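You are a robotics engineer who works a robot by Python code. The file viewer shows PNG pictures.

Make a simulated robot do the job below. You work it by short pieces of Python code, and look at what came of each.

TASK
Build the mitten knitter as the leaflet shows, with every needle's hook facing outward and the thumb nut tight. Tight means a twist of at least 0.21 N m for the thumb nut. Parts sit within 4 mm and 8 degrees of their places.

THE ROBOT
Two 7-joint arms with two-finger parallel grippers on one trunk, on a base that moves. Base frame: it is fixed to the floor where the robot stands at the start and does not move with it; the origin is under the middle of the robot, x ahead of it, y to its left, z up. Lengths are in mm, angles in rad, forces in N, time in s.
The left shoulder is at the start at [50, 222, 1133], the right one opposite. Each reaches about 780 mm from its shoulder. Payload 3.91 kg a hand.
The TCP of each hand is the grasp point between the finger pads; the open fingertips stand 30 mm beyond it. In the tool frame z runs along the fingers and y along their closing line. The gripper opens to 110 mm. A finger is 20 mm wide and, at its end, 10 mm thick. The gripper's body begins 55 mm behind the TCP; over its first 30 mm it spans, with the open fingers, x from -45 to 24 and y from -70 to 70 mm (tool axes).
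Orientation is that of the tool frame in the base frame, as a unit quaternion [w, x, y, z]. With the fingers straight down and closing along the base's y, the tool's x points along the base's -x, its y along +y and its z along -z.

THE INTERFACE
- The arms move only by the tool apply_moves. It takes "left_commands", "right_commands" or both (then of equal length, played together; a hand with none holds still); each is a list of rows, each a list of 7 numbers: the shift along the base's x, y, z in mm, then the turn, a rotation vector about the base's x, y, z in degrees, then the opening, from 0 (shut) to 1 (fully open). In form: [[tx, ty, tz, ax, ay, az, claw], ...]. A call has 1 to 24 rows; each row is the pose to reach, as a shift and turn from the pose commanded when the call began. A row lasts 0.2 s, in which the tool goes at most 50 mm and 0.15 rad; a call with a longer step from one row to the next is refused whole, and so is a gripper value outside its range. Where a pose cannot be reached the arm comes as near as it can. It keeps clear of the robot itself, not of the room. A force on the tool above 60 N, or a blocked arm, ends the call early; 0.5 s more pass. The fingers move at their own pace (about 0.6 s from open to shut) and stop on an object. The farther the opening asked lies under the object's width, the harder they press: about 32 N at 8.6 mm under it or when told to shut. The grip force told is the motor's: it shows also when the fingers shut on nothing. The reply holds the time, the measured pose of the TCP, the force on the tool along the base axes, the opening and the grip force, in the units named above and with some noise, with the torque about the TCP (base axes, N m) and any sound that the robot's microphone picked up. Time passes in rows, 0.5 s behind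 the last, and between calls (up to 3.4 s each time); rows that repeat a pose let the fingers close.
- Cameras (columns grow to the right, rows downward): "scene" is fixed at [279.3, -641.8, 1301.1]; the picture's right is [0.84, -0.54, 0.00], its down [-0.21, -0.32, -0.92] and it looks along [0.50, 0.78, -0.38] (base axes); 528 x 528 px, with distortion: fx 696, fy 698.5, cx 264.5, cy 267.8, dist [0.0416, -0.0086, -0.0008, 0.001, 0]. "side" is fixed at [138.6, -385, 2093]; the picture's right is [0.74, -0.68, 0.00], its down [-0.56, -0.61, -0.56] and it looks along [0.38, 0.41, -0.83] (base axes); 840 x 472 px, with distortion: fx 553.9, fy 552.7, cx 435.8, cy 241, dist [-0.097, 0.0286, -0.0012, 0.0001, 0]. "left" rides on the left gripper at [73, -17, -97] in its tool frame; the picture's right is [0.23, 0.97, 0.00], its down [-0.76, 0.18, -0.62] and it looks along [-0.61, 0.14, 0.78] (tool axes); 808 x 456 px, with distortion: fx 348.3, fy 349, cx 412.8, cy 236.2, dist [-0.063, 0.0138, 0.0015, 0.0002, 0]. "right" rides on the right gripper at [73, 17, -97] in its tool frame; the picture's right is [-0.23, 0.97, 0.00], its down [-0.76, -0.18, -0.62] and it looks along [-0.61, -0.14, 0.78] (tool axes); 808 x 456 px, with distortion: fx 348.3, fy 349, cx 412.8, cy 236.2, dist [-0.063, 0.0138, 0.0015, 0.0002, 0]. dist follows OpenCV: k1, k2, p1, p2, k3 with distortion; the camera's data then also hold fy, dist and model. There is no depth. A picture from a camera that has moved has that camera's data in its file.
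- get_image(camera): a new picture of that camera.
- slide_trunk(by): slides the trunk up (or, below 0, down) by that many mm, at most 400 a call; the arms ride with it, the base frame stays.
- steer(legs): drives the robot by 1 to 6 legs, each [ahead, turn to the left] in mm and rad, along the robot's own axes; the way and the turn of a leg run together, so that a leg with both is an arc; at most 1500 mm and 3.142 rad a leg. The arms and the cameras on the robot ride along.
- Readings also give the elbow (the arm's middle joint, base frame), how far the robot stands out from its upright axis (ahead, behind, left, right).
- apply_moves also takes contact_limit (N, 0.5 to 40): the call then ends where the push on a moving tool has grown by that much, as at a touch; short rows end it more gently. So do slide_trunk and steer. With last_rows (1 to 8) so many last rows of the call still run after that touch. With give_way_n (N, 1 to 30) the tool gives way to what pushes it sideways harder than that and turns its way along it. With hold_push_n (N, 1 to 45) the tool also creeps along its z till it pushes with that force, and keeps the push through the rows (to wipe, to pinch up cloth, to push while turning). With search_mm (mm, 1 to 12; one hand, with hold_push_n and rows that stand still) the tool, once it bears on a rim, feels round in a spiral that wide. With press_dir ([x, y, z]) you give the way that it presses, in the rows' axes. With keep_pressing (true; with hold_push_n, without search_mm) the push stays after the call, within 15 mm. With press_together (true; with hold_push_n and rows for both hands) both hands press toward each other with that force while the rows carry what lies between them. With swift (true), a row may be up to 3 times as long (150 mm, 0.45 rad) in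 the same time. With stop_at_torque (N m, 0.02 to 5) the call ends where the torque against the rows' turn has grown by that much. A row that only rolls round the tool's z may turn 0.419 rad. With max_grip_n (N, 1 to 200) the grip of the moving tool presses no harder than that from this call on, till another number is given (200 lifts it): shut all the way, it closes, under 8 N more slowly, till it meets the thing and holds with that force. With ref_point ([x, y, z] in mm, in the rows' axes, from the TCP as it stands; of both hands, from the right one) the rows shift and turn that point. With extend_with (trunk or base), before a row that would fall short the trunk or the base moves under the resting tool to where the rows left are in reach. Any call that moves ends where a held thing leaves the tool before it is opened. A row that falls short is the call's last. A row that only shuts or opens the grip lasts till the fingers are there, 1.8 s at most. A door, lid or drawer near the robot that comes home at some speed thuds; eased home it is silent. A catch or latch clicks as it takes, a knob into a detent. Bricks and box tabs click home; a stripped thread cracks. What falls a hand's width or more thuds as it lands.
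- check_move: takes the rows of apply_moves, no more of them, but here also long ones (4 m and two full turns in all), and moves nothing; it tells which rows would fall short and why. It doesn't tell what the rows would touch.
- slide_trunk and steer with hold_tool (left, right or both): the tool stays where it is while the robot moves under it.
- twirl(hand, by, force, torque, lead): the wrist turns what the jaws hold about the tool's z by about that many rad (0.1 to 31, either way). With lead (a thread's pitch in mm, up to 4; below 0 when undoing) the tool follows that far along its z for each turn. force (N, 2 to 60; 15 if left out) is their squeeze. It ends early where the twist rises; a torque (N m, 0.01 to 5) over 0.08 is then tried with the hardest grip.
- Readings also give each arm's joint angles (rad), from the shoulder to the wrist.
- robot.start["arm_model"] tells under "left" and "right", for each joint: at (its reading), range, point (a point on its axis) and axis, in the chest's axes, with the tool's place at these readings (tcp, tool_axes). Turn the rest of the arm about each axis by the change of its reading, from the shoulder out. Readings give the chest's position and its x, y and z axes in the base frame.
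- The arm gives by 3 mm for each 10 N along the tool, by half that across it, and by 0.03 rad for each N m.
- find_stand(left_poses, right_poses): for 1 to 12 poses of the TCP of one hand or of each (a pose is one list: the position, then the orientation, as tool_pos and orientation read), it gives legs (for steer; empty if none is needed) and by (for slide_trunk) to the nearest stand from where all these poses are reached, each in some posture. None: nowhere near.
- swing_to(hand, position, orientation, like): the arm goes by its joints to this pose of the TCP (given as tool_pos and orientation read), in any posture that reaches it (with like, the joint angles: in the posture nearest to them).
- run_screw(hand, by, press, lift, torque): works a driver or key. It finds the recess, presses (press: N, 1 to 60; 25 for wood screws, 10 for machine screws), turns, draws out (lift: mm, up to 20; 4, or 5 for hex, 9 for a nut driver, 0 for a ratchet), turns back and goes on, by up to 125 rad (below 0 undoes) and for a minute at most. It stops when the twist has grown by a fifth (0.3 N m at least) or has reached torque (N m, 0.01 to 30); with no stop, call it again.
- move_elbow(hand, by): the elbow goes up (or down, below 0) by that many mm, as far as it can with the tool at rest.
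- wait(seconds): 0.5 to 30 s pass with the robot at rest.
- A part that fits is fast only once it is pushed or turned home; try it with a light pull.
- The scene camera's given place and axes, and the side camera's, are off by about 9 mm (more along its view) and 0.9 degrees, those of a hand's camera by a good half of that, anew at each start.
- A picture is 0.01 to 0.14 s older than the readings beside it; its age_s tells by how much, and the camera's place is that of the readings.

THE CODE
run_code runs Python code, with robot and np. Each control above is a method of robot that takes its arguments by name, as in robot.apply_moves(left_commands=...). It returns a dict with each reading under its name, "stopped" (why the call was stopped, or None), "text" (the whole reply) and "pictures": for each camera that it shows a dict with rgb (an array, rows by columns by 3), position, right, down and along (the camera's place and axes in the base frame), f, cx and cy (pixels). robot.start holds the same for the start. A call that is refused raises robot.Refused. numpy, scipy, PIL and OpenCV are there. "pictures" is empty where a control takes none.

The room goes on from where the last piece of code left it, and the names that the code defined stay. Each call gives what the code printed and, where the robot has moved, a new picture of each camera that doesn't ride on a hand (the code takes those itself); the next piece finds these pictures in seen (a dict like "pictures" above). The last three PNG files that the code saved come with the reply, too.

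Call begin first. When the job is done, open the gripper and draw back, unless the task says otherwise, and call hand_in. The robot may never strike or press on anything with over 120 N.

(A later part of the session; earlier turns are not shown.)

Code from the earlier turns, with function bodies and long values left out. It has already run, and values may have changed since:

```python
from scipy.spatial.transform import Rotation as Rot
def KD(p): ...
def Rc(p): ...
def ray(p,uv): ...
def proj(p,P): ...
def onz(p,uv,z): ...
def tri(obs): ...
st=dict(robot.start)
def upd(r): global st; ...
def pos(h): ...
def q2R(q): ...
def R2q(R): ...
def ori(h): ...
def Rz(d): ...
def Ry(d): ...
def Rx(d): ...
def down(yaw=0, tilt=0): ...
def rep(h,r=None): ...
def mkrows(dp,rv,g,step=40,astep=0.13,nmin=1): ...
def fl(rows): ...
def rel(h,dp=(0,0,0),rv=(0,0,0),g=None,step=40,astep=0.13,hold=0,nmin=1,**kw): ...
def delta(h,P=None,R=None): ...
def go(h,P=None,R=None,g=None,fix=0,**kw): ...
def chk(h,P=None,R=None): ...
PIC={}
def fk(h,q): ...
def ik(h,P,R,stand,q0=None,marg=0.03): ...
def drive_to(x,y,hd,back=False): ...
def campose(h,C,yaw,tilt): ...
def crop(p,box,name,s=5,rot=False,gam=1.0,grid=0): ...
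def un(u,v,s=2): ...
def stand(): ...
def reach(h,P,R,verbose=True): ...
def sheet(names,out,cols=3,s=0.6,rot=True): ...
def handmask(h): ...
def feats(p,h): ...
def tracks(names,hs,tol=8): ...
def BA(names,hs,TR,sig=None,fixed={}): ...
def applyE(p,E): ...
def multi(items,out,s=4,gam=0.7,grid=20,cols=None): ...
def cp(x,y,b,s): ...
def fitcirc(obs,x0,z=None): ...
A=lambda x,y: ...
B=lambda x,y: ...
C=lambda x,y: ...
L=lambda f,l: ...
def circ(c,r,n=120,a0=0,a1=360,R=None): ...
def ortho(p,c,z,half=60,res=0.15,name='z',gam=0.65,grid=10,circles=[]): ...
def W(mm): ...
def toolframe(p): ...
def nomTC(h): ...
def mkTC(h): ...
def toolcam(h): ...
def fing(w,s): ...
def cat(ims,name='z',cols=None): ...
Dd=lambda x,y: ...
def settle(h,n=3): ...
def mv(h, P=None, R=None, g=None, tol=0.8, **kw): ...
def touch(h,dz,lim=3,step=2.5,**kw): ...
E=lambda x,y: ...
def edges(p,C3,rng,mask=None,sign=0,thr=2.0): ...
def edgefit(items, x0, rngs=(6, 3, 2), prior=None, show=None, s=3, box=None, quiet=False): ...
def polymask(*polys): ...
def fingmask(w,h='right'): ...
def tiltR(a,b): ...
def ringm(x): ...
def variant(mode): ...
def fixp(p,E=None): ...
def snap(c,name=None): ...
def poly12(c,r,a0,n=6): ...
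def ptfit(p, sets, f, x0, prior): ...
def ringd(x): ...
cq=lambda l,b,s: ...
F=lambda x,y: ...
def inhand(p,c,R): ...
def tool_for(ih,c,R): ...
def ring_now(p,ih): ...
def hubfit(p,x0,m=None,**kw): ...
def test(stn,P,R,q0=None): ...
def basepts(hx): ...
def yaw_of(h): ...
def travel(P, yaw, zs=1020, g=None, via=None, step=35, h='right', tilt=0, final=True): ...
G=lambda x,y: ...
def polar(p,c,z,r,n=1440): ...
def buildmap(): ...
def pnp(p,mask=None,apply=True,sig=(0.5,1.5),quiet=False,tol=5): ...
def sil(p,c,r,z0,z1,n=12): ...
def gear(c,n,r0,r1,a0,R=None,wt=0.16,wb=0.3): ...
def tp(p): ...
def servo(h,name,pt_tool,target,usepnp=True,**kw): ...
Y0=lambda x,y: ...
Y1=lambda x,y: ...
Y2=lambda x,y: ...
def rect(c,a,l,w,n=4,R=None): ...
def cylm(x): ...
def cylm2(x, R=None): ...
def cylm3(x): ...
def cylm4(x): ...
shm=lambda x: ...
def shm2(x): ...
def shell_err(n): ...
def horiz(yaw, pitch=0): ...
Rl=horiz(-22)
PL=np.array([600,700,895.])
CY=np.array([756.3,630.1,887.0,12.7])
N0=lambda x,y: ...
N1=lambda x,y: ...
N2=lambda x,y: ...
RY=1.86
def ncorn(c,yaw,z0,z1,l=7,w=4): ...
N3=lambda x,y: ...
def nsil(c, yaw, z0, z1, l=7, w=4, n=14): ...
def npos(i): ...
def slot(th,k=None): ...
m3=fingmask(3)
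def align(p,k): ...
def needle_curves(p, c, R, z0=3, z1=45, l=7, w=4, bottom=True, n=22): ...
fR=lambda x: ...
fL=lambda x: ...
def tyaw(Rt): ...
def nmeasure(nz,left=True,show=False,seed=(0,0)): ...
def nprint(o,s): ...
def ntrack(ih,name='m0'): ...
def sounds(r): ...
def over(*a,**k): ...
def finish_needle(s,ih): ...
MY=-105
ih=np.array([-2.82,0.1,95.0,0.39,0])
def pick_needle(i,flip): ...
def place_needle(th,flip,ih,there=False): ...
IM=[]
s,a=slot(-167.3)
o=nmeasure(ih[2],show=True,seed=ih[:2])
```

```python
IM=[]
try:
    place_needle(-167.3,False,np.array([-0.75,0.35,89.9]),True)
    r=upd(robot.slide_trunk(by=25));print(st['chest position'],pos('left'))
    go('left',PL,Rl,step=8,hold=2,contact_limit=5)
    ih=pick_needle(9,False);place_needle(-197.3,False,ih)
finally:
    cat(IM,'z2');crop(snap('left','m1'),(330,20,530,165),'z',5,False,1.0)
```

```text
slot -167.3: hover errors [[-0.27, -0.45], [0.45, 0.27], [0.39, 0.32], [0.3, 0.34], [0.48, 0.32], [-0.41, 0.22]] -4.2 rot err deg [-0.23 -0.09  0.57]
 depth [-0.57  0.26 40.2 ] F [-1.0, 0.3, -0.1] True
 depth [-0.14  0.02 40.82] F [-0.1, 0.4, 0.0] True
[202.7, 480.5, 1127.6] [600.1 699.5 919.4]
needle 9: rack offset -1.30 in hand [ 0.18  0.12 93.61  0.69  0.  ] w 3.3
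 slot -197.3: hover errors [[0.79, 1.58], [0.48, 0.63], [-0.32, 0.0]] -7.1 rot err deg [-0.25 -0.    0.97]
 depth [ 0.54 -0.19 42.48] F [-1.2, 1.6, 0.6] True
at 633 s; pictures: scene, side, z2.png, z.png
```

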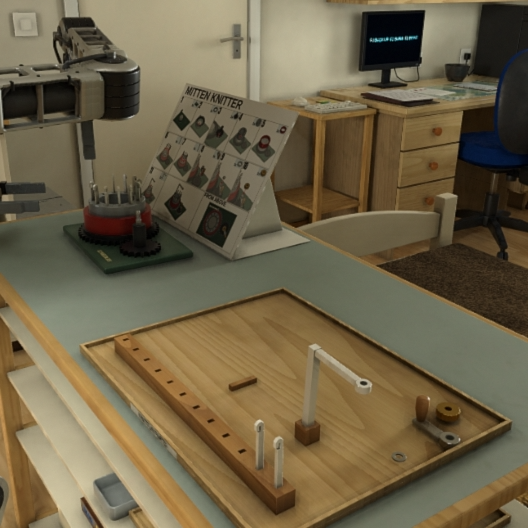

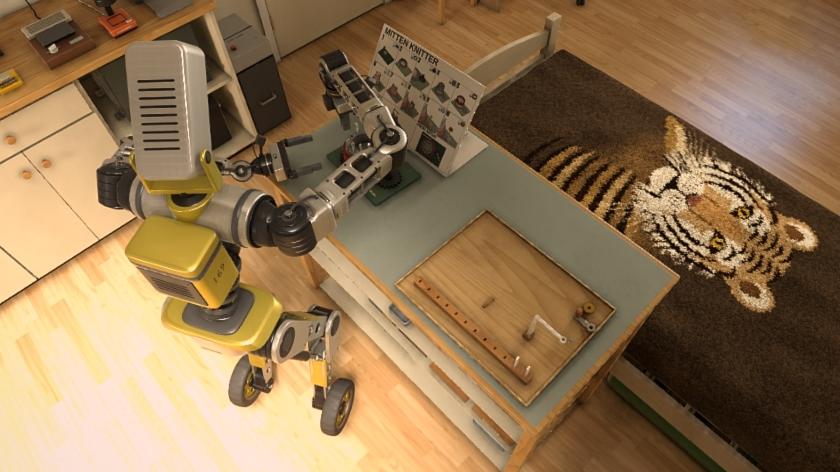

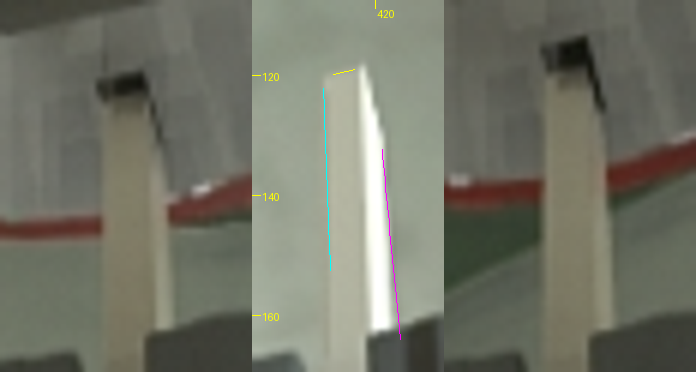

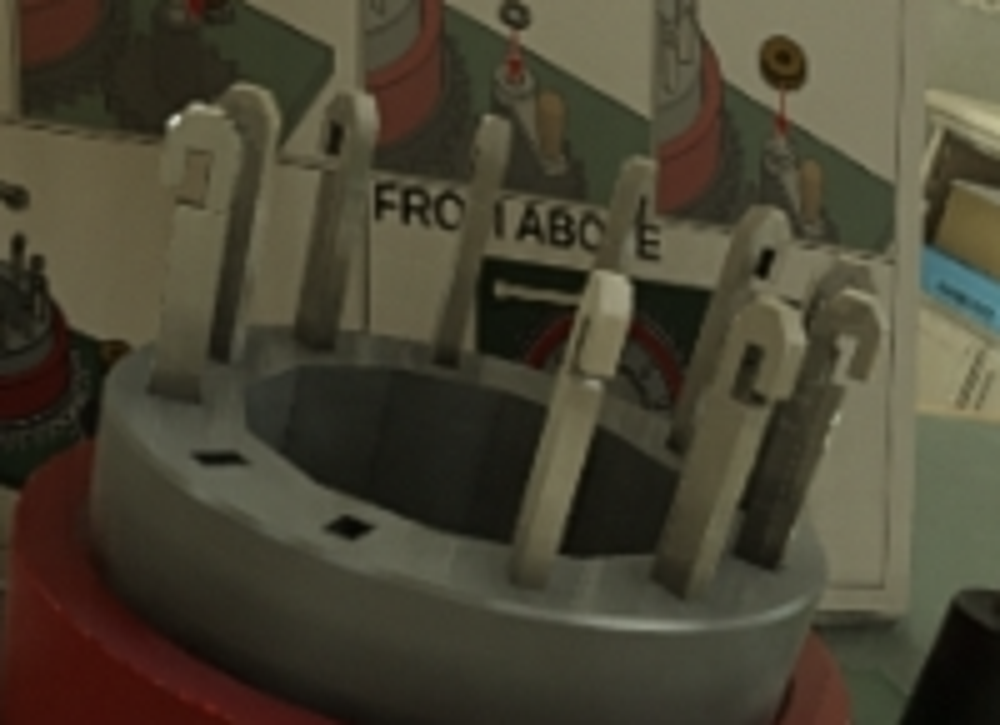

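```python
IM=[]
try:
    ih=pick_needle(10,False);place_needle(-227.3,False,ih);print(st['right_joint angles'])
    ih=pick_needle(11,False);place_needle(-257.3,False,ih);print(st['right_joint angles'])
finally:
    cat(IM,'z2');crop(snap('left','m1'),(330,20,530,165),'z',5,False,1.0)
```

```text
needle 10: rack offset -1.25 in hand [-2.4  -0.44 94.58 -0.04 -0.  ] w 3.2
 slot -227.3: hover errors [[0.57, -0.34], [-0.12, 0.1]] -4.6 rot err deg [ 0.19 -0.34  0.21]
 early touch [-0.76  0.41  2.04] [0.4, -0.1, -0.1]
Traceback (most recent call last):
  File "code81", line 4, in <module>
    ih=pick_needle(10,False);place_needle(-227.3,False,ih);print(st['right_joint angles'])
                             ~~~~~~~~~~~~^^^^^^^^^^^^^^^^^
  File "code78", line 43, in place_needle
    print(' early touch',d,st['right_wrist_force']);rel('right',(0,0,4),step=2);raise RuntimeError('missed slot')
                                                                                ^^^^^^^^^^^^^^^^^^^^^^^^^^^^^^^^^
RuntimeError: missed slot
at 659 s; pictures: scene, side, z2.png, z.png
```

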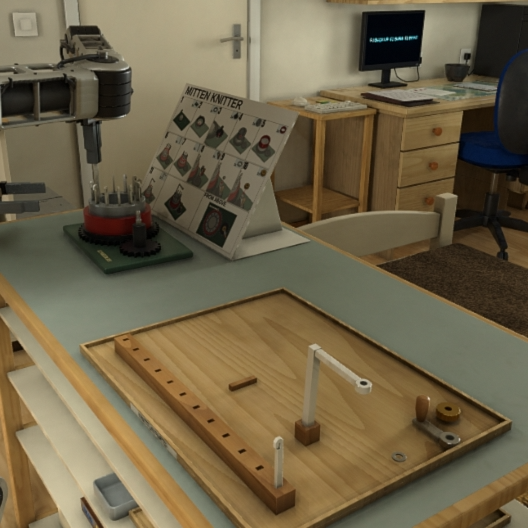

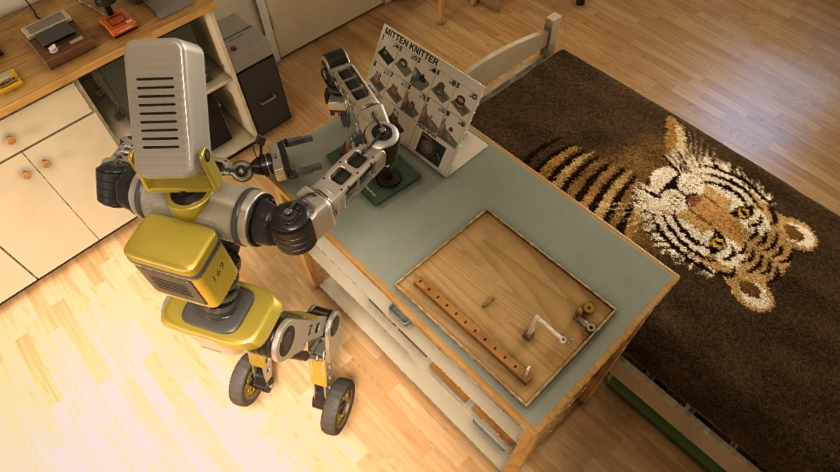

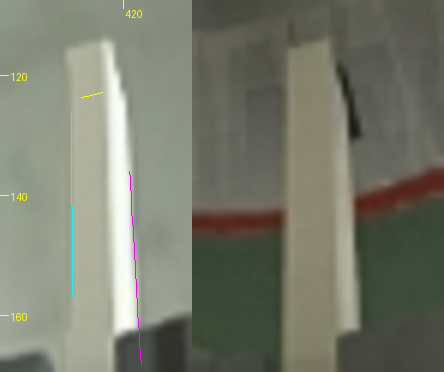

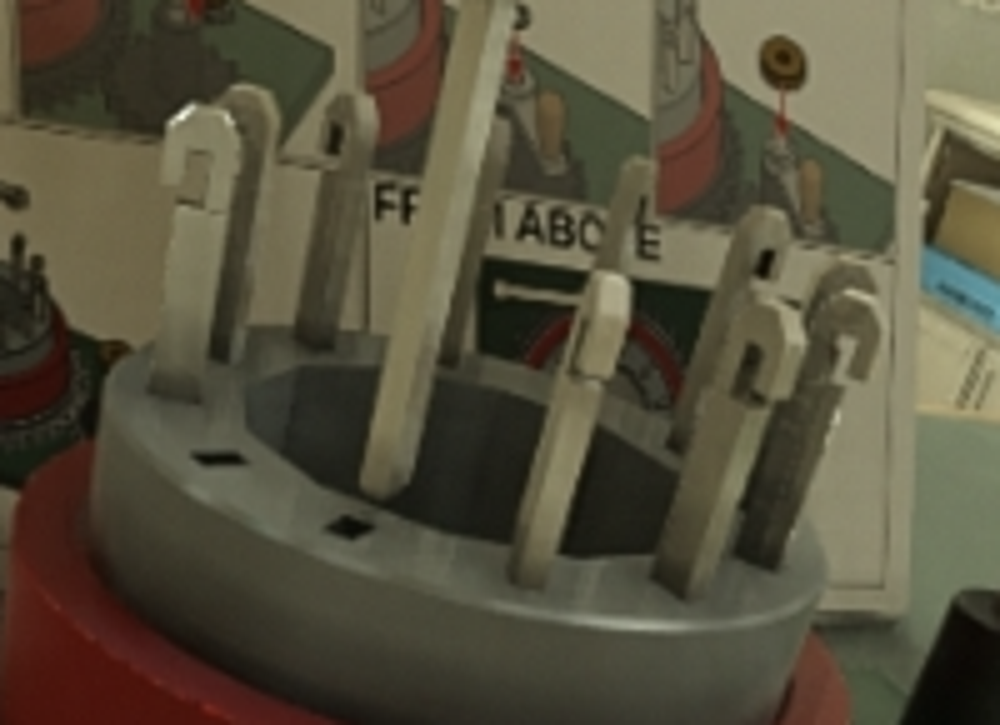

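```python
s,a=slot(-227.3)
rel('right',(*Rz(a).apply([4,0,0])[:2],7),step=4,hold=2)
o=nmeasure(93.5,show=True,seed=(2.6,0.1));nprint(o,s);print(o['axisj']);cat(o['ims'])
```

```text
R err [ -0.67   3.49 -10.12] ih [ 2.92  0.26 93.5  -0.14 -0.  ] yaw 132.6 | J err [-0.24  2.82 -7.94] ih [ 2.13  0.11 95.68 -0.29  0.07]
[0.01 0.01 1.  ]
at 660 s; pictures: scene, side, z.png
```

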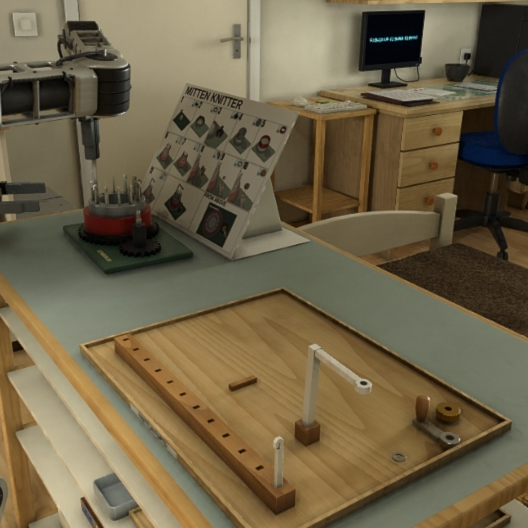

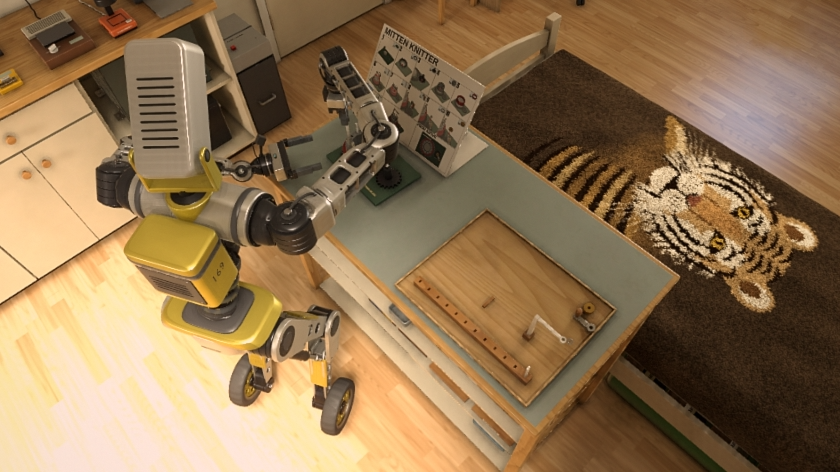

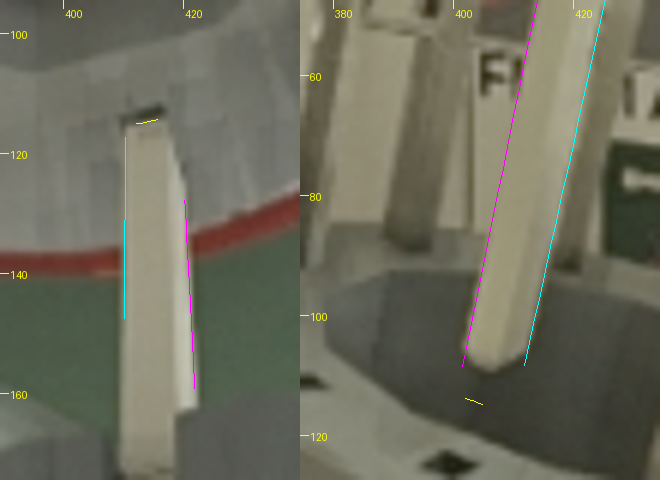

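```python
o=nmeasure(92.0,show=True,seed=(3.5,0.1));nprint(o,s);print(o['axisj']);cat(o['ims'])
```

```text
R err [ -1.23   3.94 -12.13] ih [ 3.43  0.36 92.   -0.12 -0.  ] yaw 132.4 | J err [ -1.1    3.63 -11.39] ih [ 3.12  0.23 92.73 -0.34  1.23]
[-0.01  0.02  1.  ]
at 660 s; pictures: z.png
```

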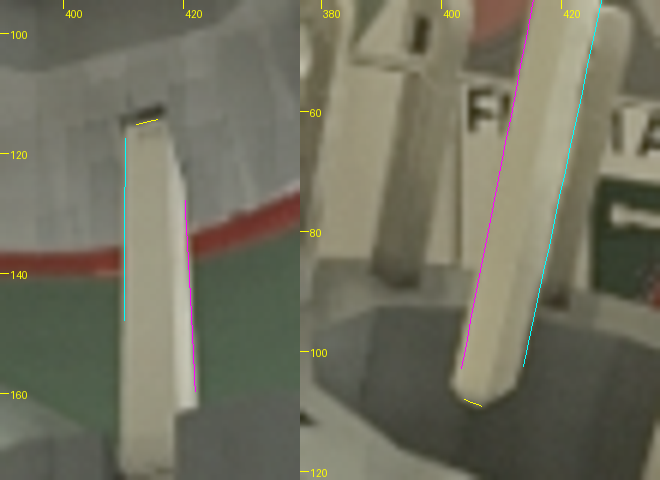

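```python
ih=np.array([3.0,0.15,93.0])
d=s-ntrack(ih);rel('right',(d[0],d[1],d[2]+3.5),step=3,hold=2,contact_limit=3)
for k in range(3):
    d=s-ntrack(ih);print(d)
    if np.linalg.norm(d[:2])<0.45:break
    rel('right',(d[0]*.6,d[1]*.6,0),hold=1)
pl=snap('left','m1');u=proj(pl,s)[0].astype(int)
cat([crop(PIC['m0'],(395,100,437,150),None,10,False,0.8),crop(pl,(u[0]-25,u[1]-35,u[0]+25,u[1]+15),None,10,False,0.9)])
```

```text
[ 0.46 -0.05 -3.88]
[ 0.56 -0.2  -3.78]
[ 0.37 -0.11 -3.95]
at 663 s; pictures: scene, side, z.png
```

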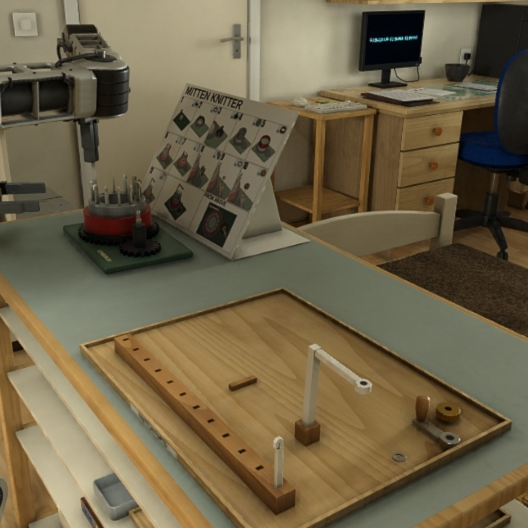

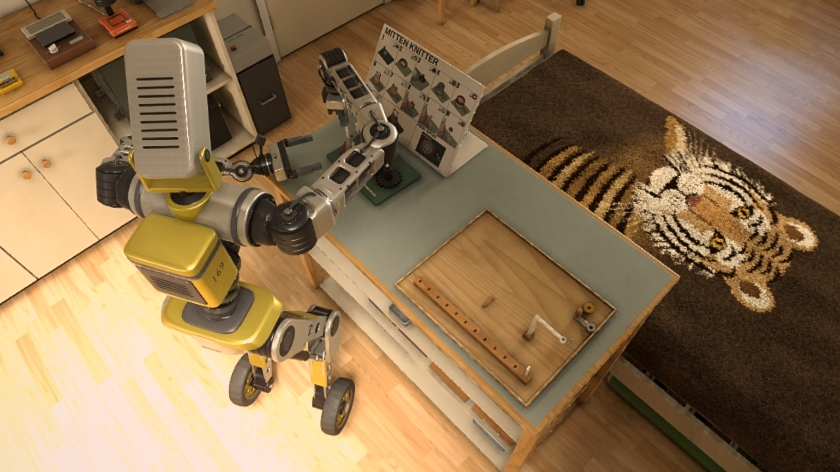

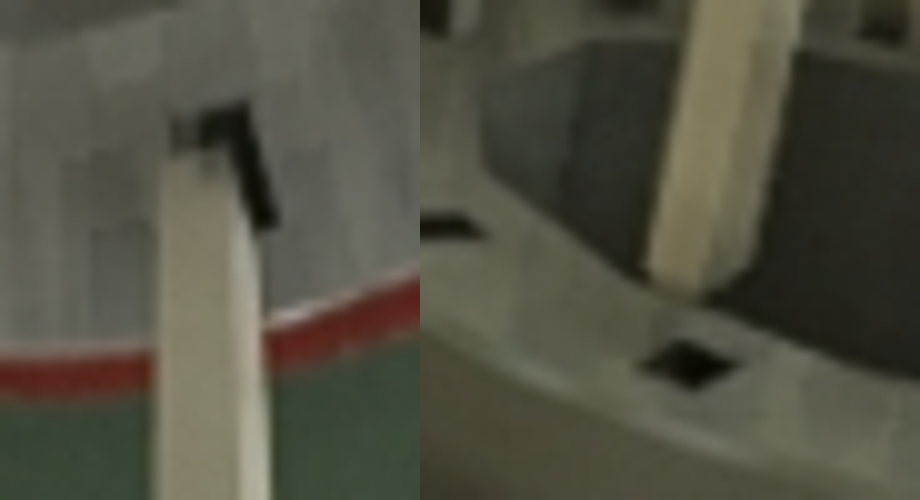

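```python
IM=[]
try:
    place_needle(-227.3,False,np.array([3.0,-0.5,93.0]),True);print(st['right_joint angles'])
    try: ih=pick_needle(11,False)
    except RuntimeError as e: print(e)
finally:
    cat(IM,'z2');crop(snap('left','m1'),(330,20,530,165),'z',4,False,1.0)
```

```text
slot -227.3: hover errors [[-2.17, -0.85], [-0.09, -0.48], [0.01, -0.32]] -4.5 rot err deg [ 0.24 -0.33 -0.56]
 depth [ 0.38  0.18 41.5 ] F [0.2, -0.3, 0.5] True
[1.566, 0.372, -1.398, 1.208, -1.63, 1.731, 2.208]
needle 11: rack offset 0.00 in hand [ 2.79  0.33 93.65 -0.05 -0.  ] w 3.2
at 692 s; pictures: scene, side, z2.png, z.png
```

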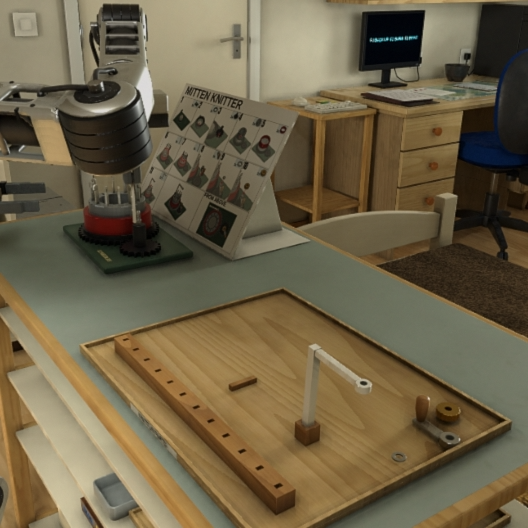

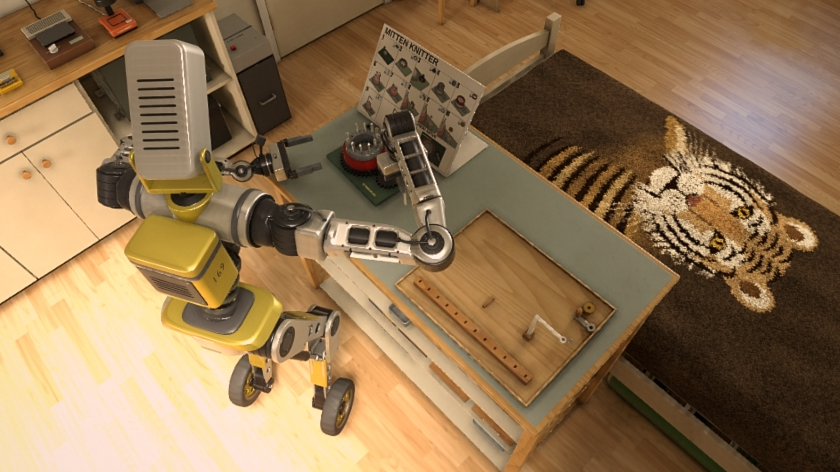

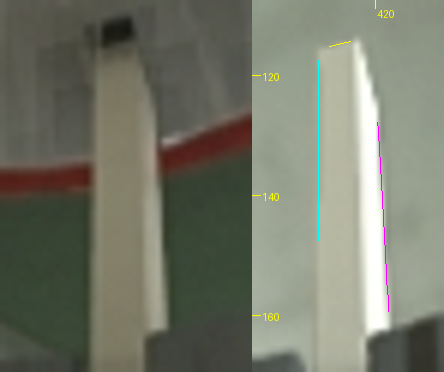

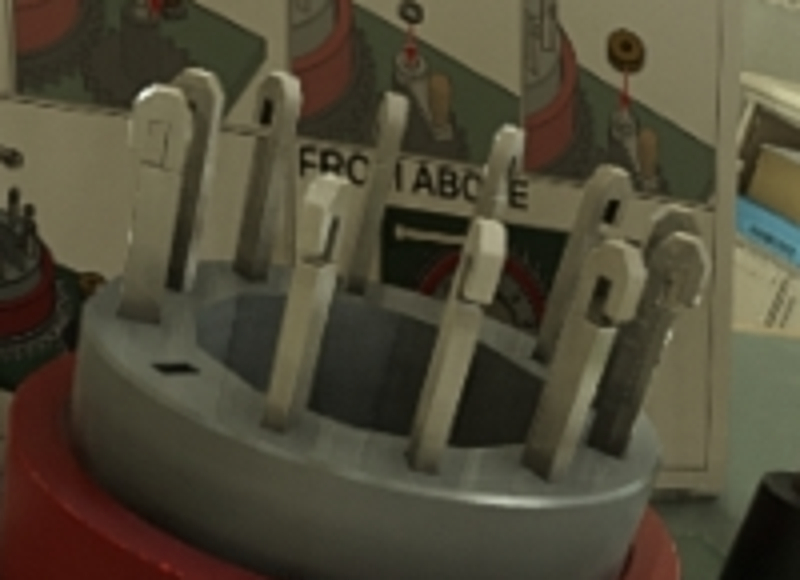

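```python
ih=np.array([2.7,0.2,93.65]);s,a=slot(-257.3)
travel([s[0],s[1],887+ih[2]+13],a,zs=1035,step=30);print(st['right_joint angles'])
d=s-ntrack(ih);print(d);rel('right',(d[0],d[1],d[2]+4),step=3,hold=2,contact_limit=3)
for k in range(4):
    d=s-ntrack(ih);print(d)
    if np.linalg.norm(d[:2])<0.45:break
    rel('right',(d[0]*.6,d[1]*.6,0),hold=1)
pl=snap('left','m1');u=proj(pl,s)[0].astype(int)
cat([over(PIC['m0'],cylm4(CY),(300,30,540,170),3.6,None,dots=False),crop(PIC['m0'],(395,100,437,150),None,10,False,0.8),crop(pl,(u[0]-15,u[1]-35,u[0]+15,u[1]+15),None,10,False,0.9)])
```

```text
[1.573, 0.33, -1.426, 1.084, -1.637, 1.698, 2.653]
[ 2.47  3.73 -8.62]
[-3.55 -0.29 -4.47]
[ 0.82 -0.46 -4.27]
[ 0.31  0.29 -4.11]
at 701 s; pictures: scene, side, z.png
```

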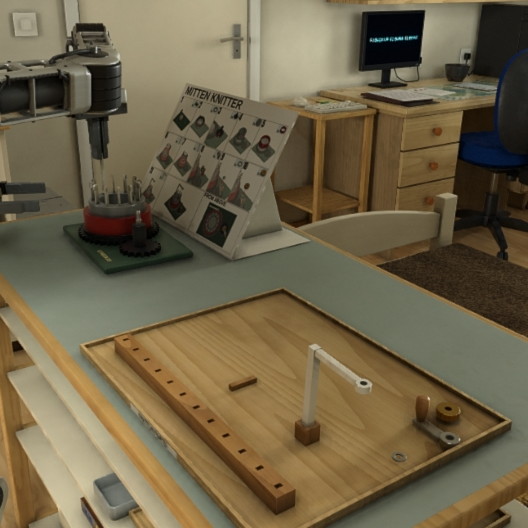

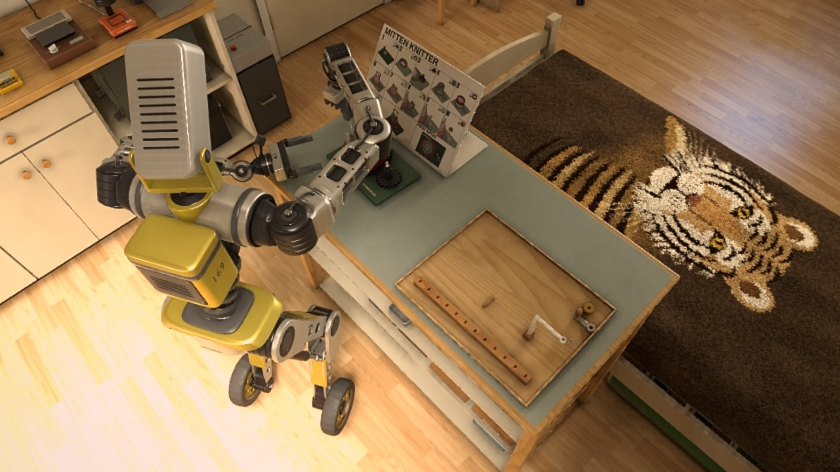

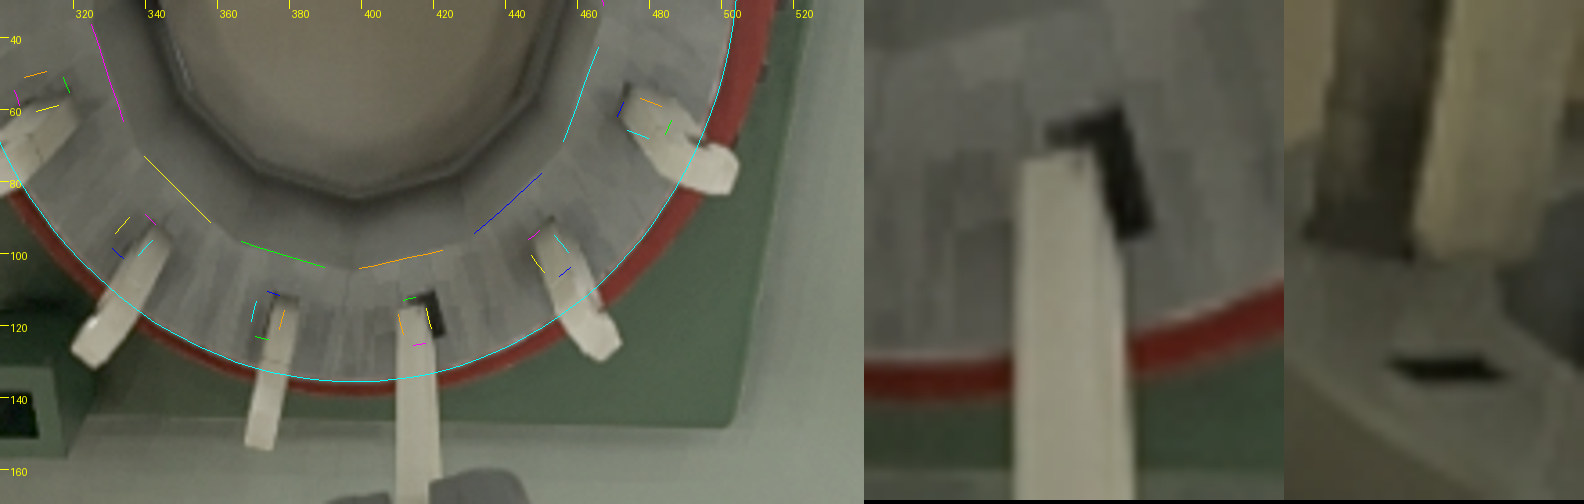

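```python
def ntrack(ih,name='m0',retake=True):
    pr=snap('right',name) if retake else fixp(PIC[name])
    k=edgefit([(pr,lambda x:cylm4([x[0],x[1],x[2],CY[3]])[:13],m3)],CY[:3],rngs=(3,2,1.2),quiet=True);align(pr,np.r_[k,CY[3]])
    t,Rt=toolframe(pr);return t+Rt.apply(ih[:3])
d=s-ntrack(ih);print(d)
a1=over(PIC['m0'],cylm4(CY),(340,80,480,160),5,None,dots=False)
for k in range(4):
    if np.linalg.norm(d[:2])<0.45:break
    rel('right',(d[0]*.7,d[1]*.7,0),hold=1);d=s-ntrack(ih);print(d)
pl=snap('left','m1');u=proj(pl,s)[0].astype(int)
cat([a1,over(PIC['m0'],cylm4(CY),(395,100,437,150),10,None,dots=False),crop(pl,(u[0]-15,u[1]-35,u[0]+15,u[1]+15),None,10,False,0.9)])
```

```text
[-0.44  0.46 -4.66]
[-0.41  0.49 -3.83]
[ 0.23  0.1  -3.63]
at 702 s; pictures: scene, side, z.png
```

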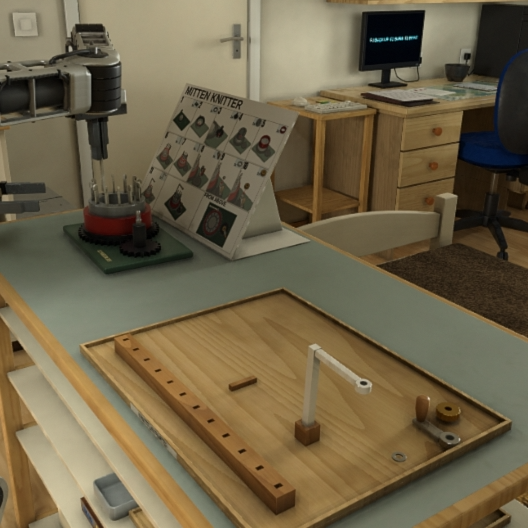

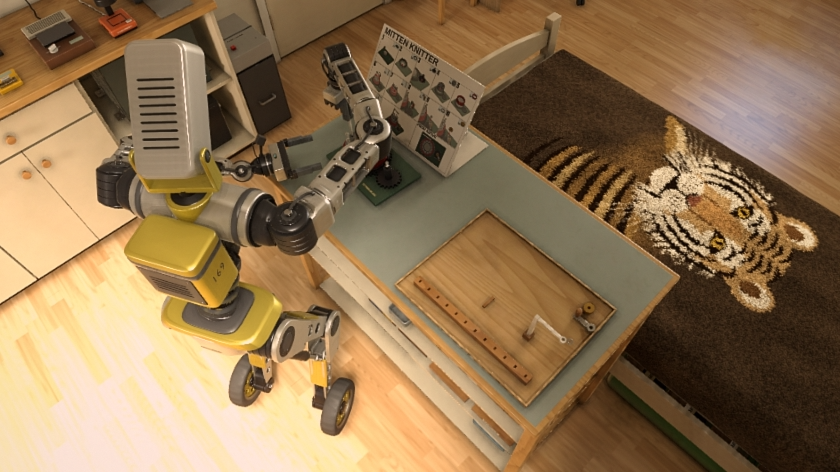

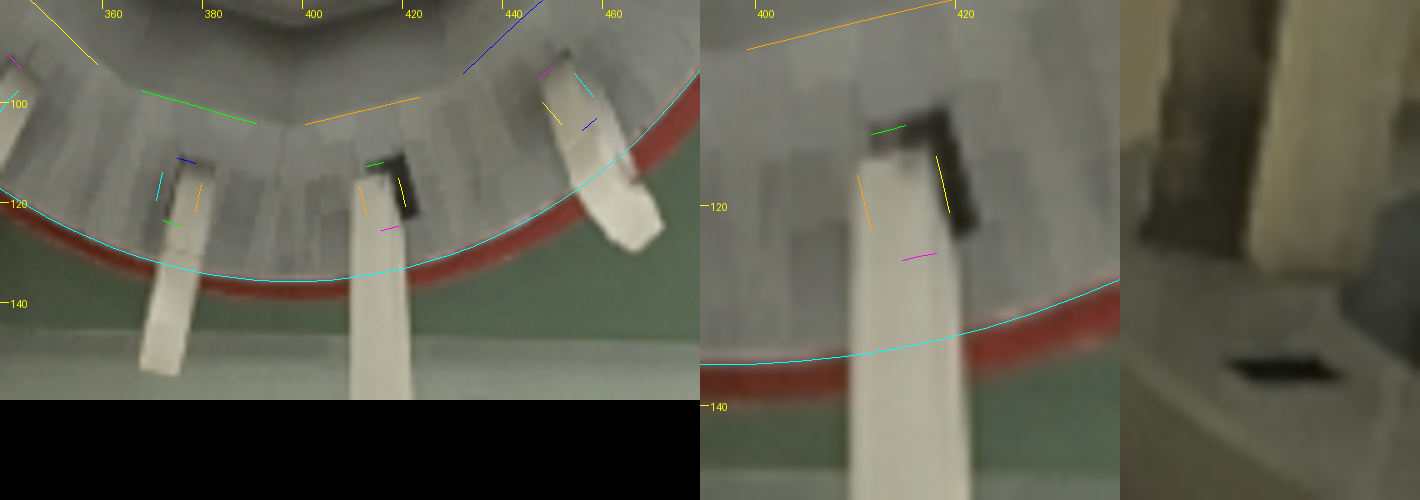

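```python
p=PIC['m0'];s2=onz(p,(416.6,117.0),887);print(s2-s,np.degrees(np.arctan2(*(s2-CY[:3])[1::-1])),np.linalg.norm((s2-CY[:3])[:2]))
def slot_seen(p,s0):
    x=edgefit([(p,lambda x:[rect([x[0],x[1],887],a+1,7.6,4.58,5)[k] for k in(1,2)],None)],s0[:2],rngs=(1.3,1.0),quiet=True);return np.r_[x,887]
s2=slot_seen(p,s2);print(s2-s)
for k in range(5):
    f=ntrack(ih);s2=slot_seen(PIC['m0'],s2);d=s2-f;print(d,s2-s)
    if np.linalg.norm(d[:2])<0.4:break
    rel('right',(d[0]*.7,d[1]*.7,0),hold=1)
pl=snap('left','m1');u=proj(pl,s)[0].astype(int)
cat([over(PIC['m0'],rect(s2,a+1,7.6,4.58),(395,100,437,150),10,None,dots=False),crop(pl,(u[0]-15,u[1]-35,u[0]+15,u[1]+15),None,10,False,0.9)])
```

```text
[-0.98 -1.1   0.  ] 104.2547301797312 44.15719303549561
[-1.23 -0.78  0.  ]
[-1.   -0.68 -3.64] [-1.24 -0.79  0.  ]
[-0.89 -0.73 -3.61] [-1.22 -0.69  0.  ]
[-0.52 -0.2  -3.59] [-1.4  -0.86  0.  ]
[-0.52 -0.12 -3.48] [-1.39 -0.9   0.  ]
[15.68  0.18 -4.36] [14.4  -1.41  0.  ]
at 705 s; pictures: scene, side, z.png
```

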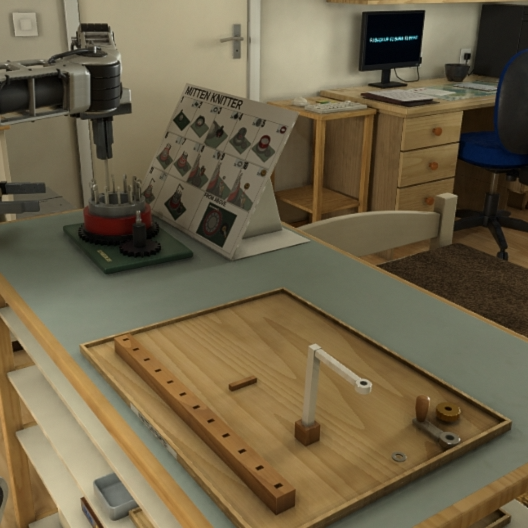

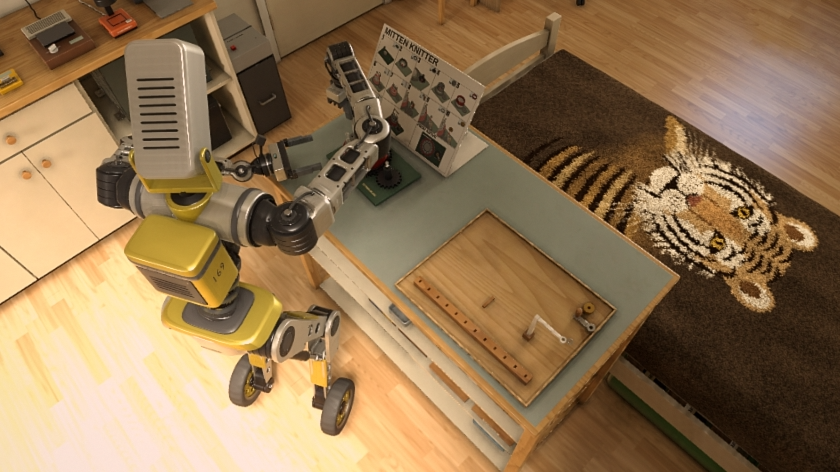

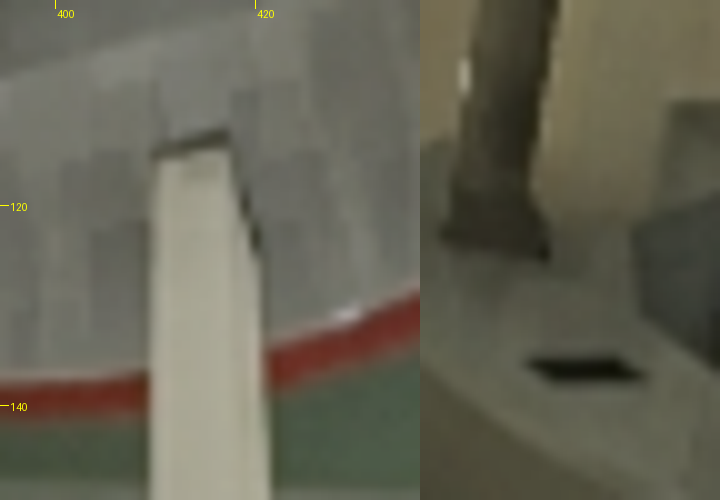

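```python
rep('right');f=ntrack(ih);print(s-f)
cat([crop(PIC['m0'],(340,80,480,180),None,5,False,0.8),crop(snap('left','m1'),(330,10,450,130),None,5,False,1.0)])
```

```text
right t 705.0 pos [753.8 675.1 987.8] z [0.001, 0.002, -1.0] yaw 102.7 F [0.6, 0.1, 0.1] T [0.0, 0.02, -0.03] w 3.2 gf 31.8 stop None
[-8.65  1.45 -3.91]
at 705 s; pictures: z.png
```

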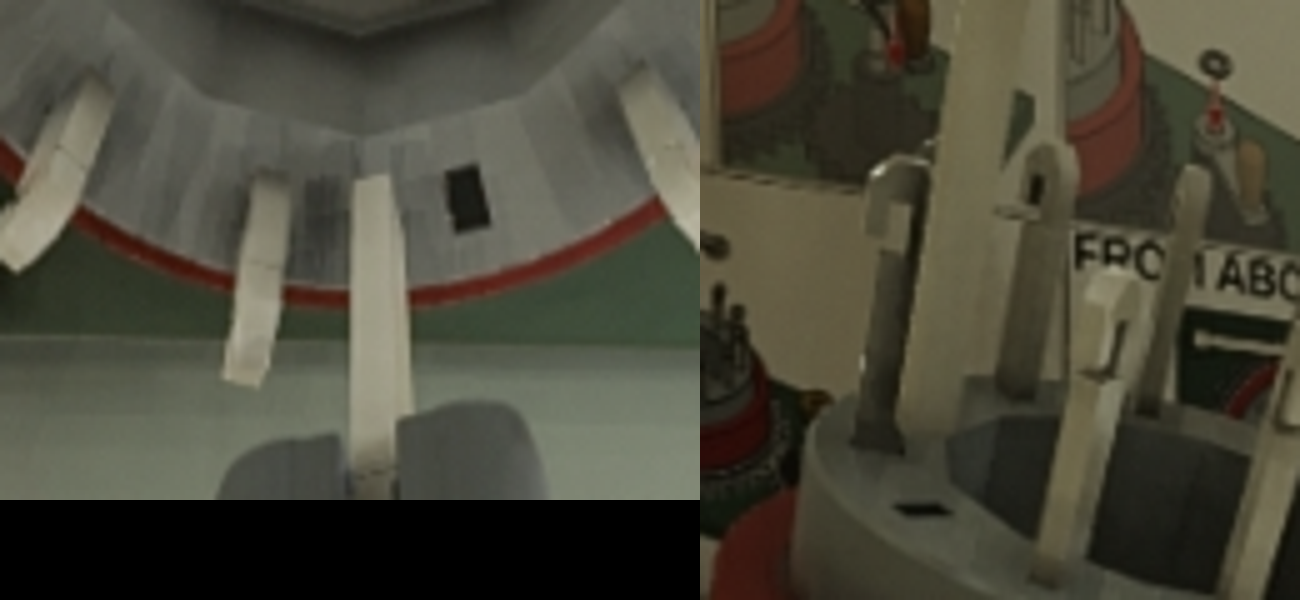

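```python
p=PIC['m0'];x=edgefit([(p,lambda x:rect([x[0],x[1],887],x[2],7.6,4.58,5),None)],[*(s[:2]+[-1.3,-0.8]),a+1],rngs=(2,1.2));s2=np.r_[x[:2],887];print(s2-s)
assert np.linalg.norm(s2-s)<2.5
for k in range(6):
    d=s2-ntrack(ih);print(d)
    if np.linalg.norm(d[:2])<0.42:break
    assert np.linalg.norm(d[:2])<(12 if k==0 else 3)
    g_=0.92 if k==0 else 0.7;rel('right',(d[0]*g_,d[1]*g_,0),hold=1,step=4)
a1=over(PIC['m0'],rect(s2,a+1,7.6,4.58),(395,100,437,150),10,None,dots=False)
r=touch('right',d[2]-7,2.5,1.2);d=s2-ntrack(ih);print(d,r['stopped'],st['right_wrist_force'])
if d[2]>3: finish_needle(s2,ih)
cat([a1,crop(snap('left','m1'),(330,20,530,165),None,4,False,1.0)])
```

```text
fit [ 745.05  673.15 -259.93] n 20 med px 0.17
[-1.36 -0.85  0.  ]
[-10.02   0.6   -3.88]
[-1.04  0.01 -4.26]
[-0.22 -0.3  -4.22]
[-0.29 -0.04  2.25] stopped in row 9 (right hand): the force on the tool changed by as much as was asked; the commanded pose now lies on the row's line, as far along as the tool got [-0.5, 0.3, 0.7]
at 709 s; pictures: scene, side, z.png
```

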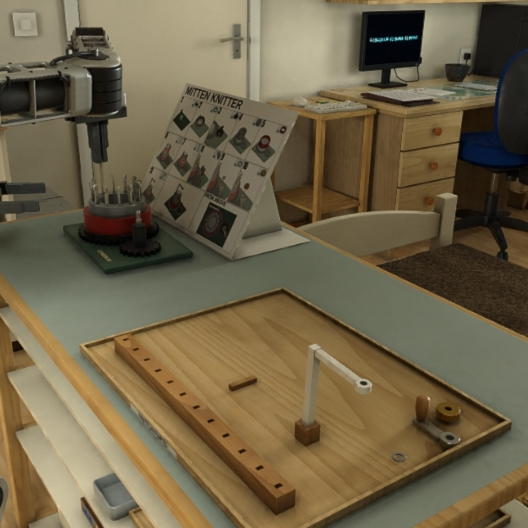

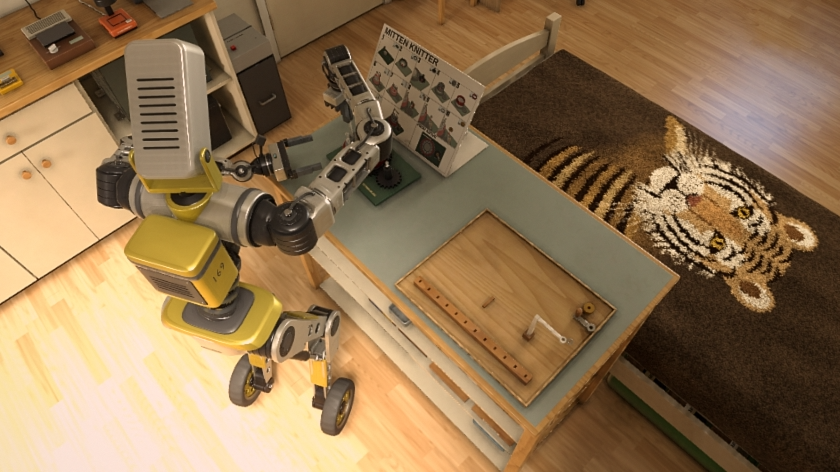

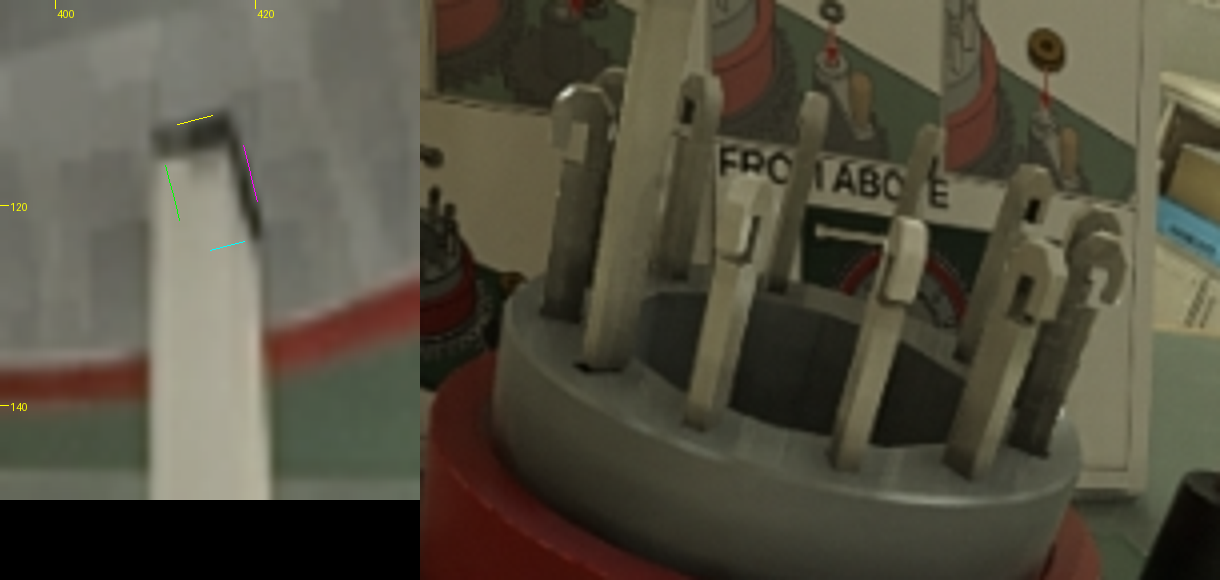

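```python
pl=PIC['m1'];u=proj(pl,s)[0].astype(int);a1=crop(pl,(u[0]-15,u[1]-25,u[0]+15,u[1]+12),None,12,False,0.9)
rel('right',(0,0,2),hold=1)
ih=np.array([3.7,0.2,91.6])
for k in range(5):
    d=s2-ntrack(ih);print(d)
    if np.linalg.norm(d[:2])<0.4:break
    assert np.linalg.norm(d[:2])<3
    rel('right',(d[0]*.8,d[1]*.8,0),hold=1)
a2=crop(snap('left','m1'),(u[0]-15,u[1]-25,u[0]+15,u[1]+12),None,12,False,0.9);a3=crop(PIC['m0'],(398,103,433,140),None,12,False,0.8)
r=touch('right',d[2]-7,2.5,1.2);d=s2-ntrack(ih);print(d,r['stopped'],st['right_wrist_force'])
if d[2]>2.5: finish_needle(s2,ih)
cat([a1,a2,a3],'z2');crop(snap('left','m1'),(330,20,530,165),'z',4,False,1.0)
```

```text
[-1.08  0.3  -0.79]
[-0.4  -0.12 -1.84]
[-0.21 -0.35 -1.94]
[ 0.32  0.53 -2.05]
[ 0.3   0.6  -1.94]
[-0.42 -0.17  6.84] None [-0.8, 0.1, 0.4]
 depth [ 0.09 -0.32 41.26] F [-0.4, -0.2, 1.3] True
at 722 s; pictures: scene, side, z2.png, z.png
```

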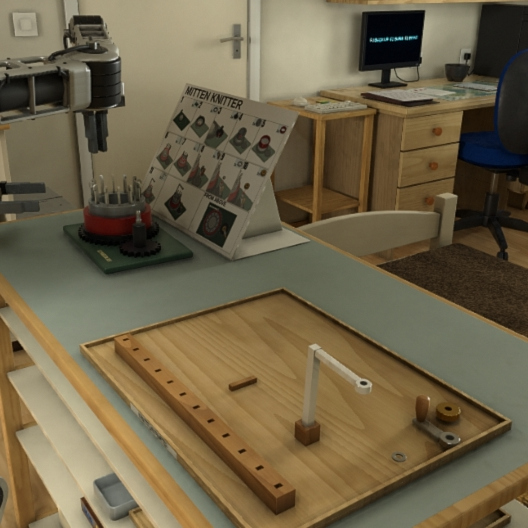

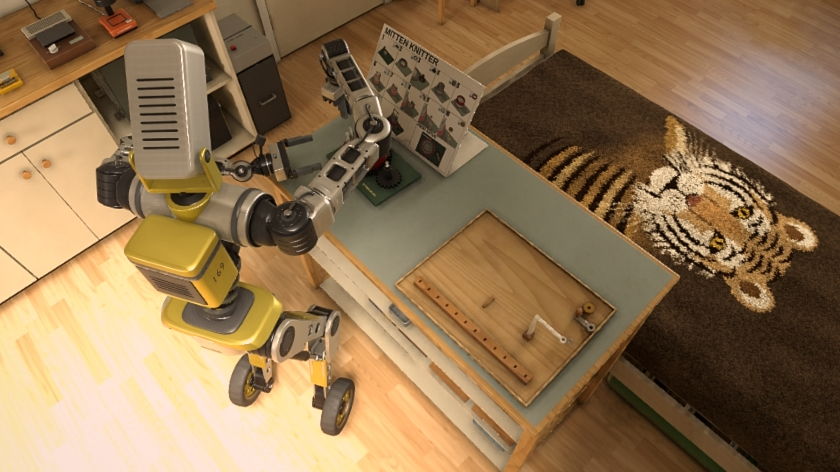

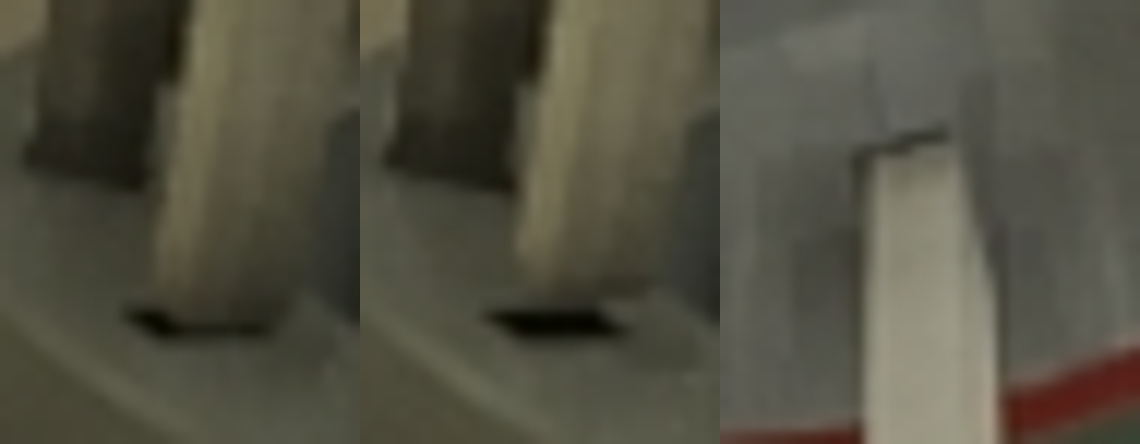

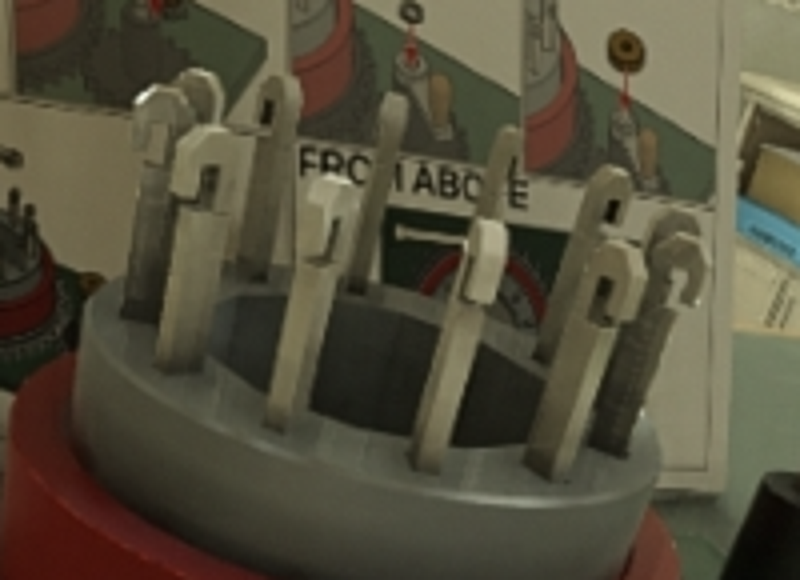

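```python
travel([640,330,1060],-120,zs=1060,g=1)
go('left',[540,760,960],Rl,step=20);go('left',[470,830,1000],Rl,step=25,hold=1);rep('left')
for stn in [(215,235,60,1130),(215,235,60,1100),(215,220,55,1130),(220,200,65,1130)]:
    print(stn,[round(float(test(stn,P,down(y),[1.4,1.8,-1.4,1.2,-1.6,1.6,0])[1]),1) for P,y in [((858,-166,838),-90),((820,-185,840),-90),((820,-185,1000),-90),((755,-190,836),-180),((753,517,910),-90),((753,517,1020),-90)]])
x0,y0,h0=st['robot x, y, heading'];print(x0,y0,h0)
r=upd(robot.steer(legs=fl([[0,np.radians(93)-h0],[-255,0],[0,-np.radians(33)]])));sounds(r);print(st['robot x, y, heading'],stand(),r['stopped'],st['stands out']);rep('right');rep('left')
```

```text
left t 731.0 pos [469.1 829.7 996.7] z [0.928, -0.374, 0.005] yaw 158.1 F [-0.6, -0.5, -0.3] T [0.05, -0.04, 0.01] w 110.0 gf 0.0 stop None
(215, 235, 60, 1130) [0.0, 0.0, 0.0, 0.0, 0.0, 0.0]
(215, 235, 60, 1100) [0.0, 0.0, 0.0, 0.0, 0.0, 0.0]
(215, 220, 55, 1130) [0.0, 0.0, 0.0, 0.0, 0.0, 0.0]
(220, 200, 65, 1130) [0.0, 0.0, 0.0, 0.0, 0.0, 0.0]
205.3 477.1 0.553
[219.5, 228.6, 1.055] (216.4, 229.8, np.float64(60.38162278002391), 1146.2) None [479.0, 293.0, 573.0, 582.0]
right t 737.2 pos [ 672.   306.6 1058.6] z [-0.004, 0.001, -1.0] yaw -91.6 F [0.5, 0.6, 0.3] T [0.0, 0.0, 0.02] w 109.9 gf 0.0 stop None
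left t 737.2 pos [281.3 662.3 997.7] z [0.993, 0.119, 0.003] yaw -173.2 F [0.1, 1.1, 0.3] T [0.01, -0.01, 0.01] w 110.0 gf 0.0 stop None
at 737 s; pictures: scene, side
```

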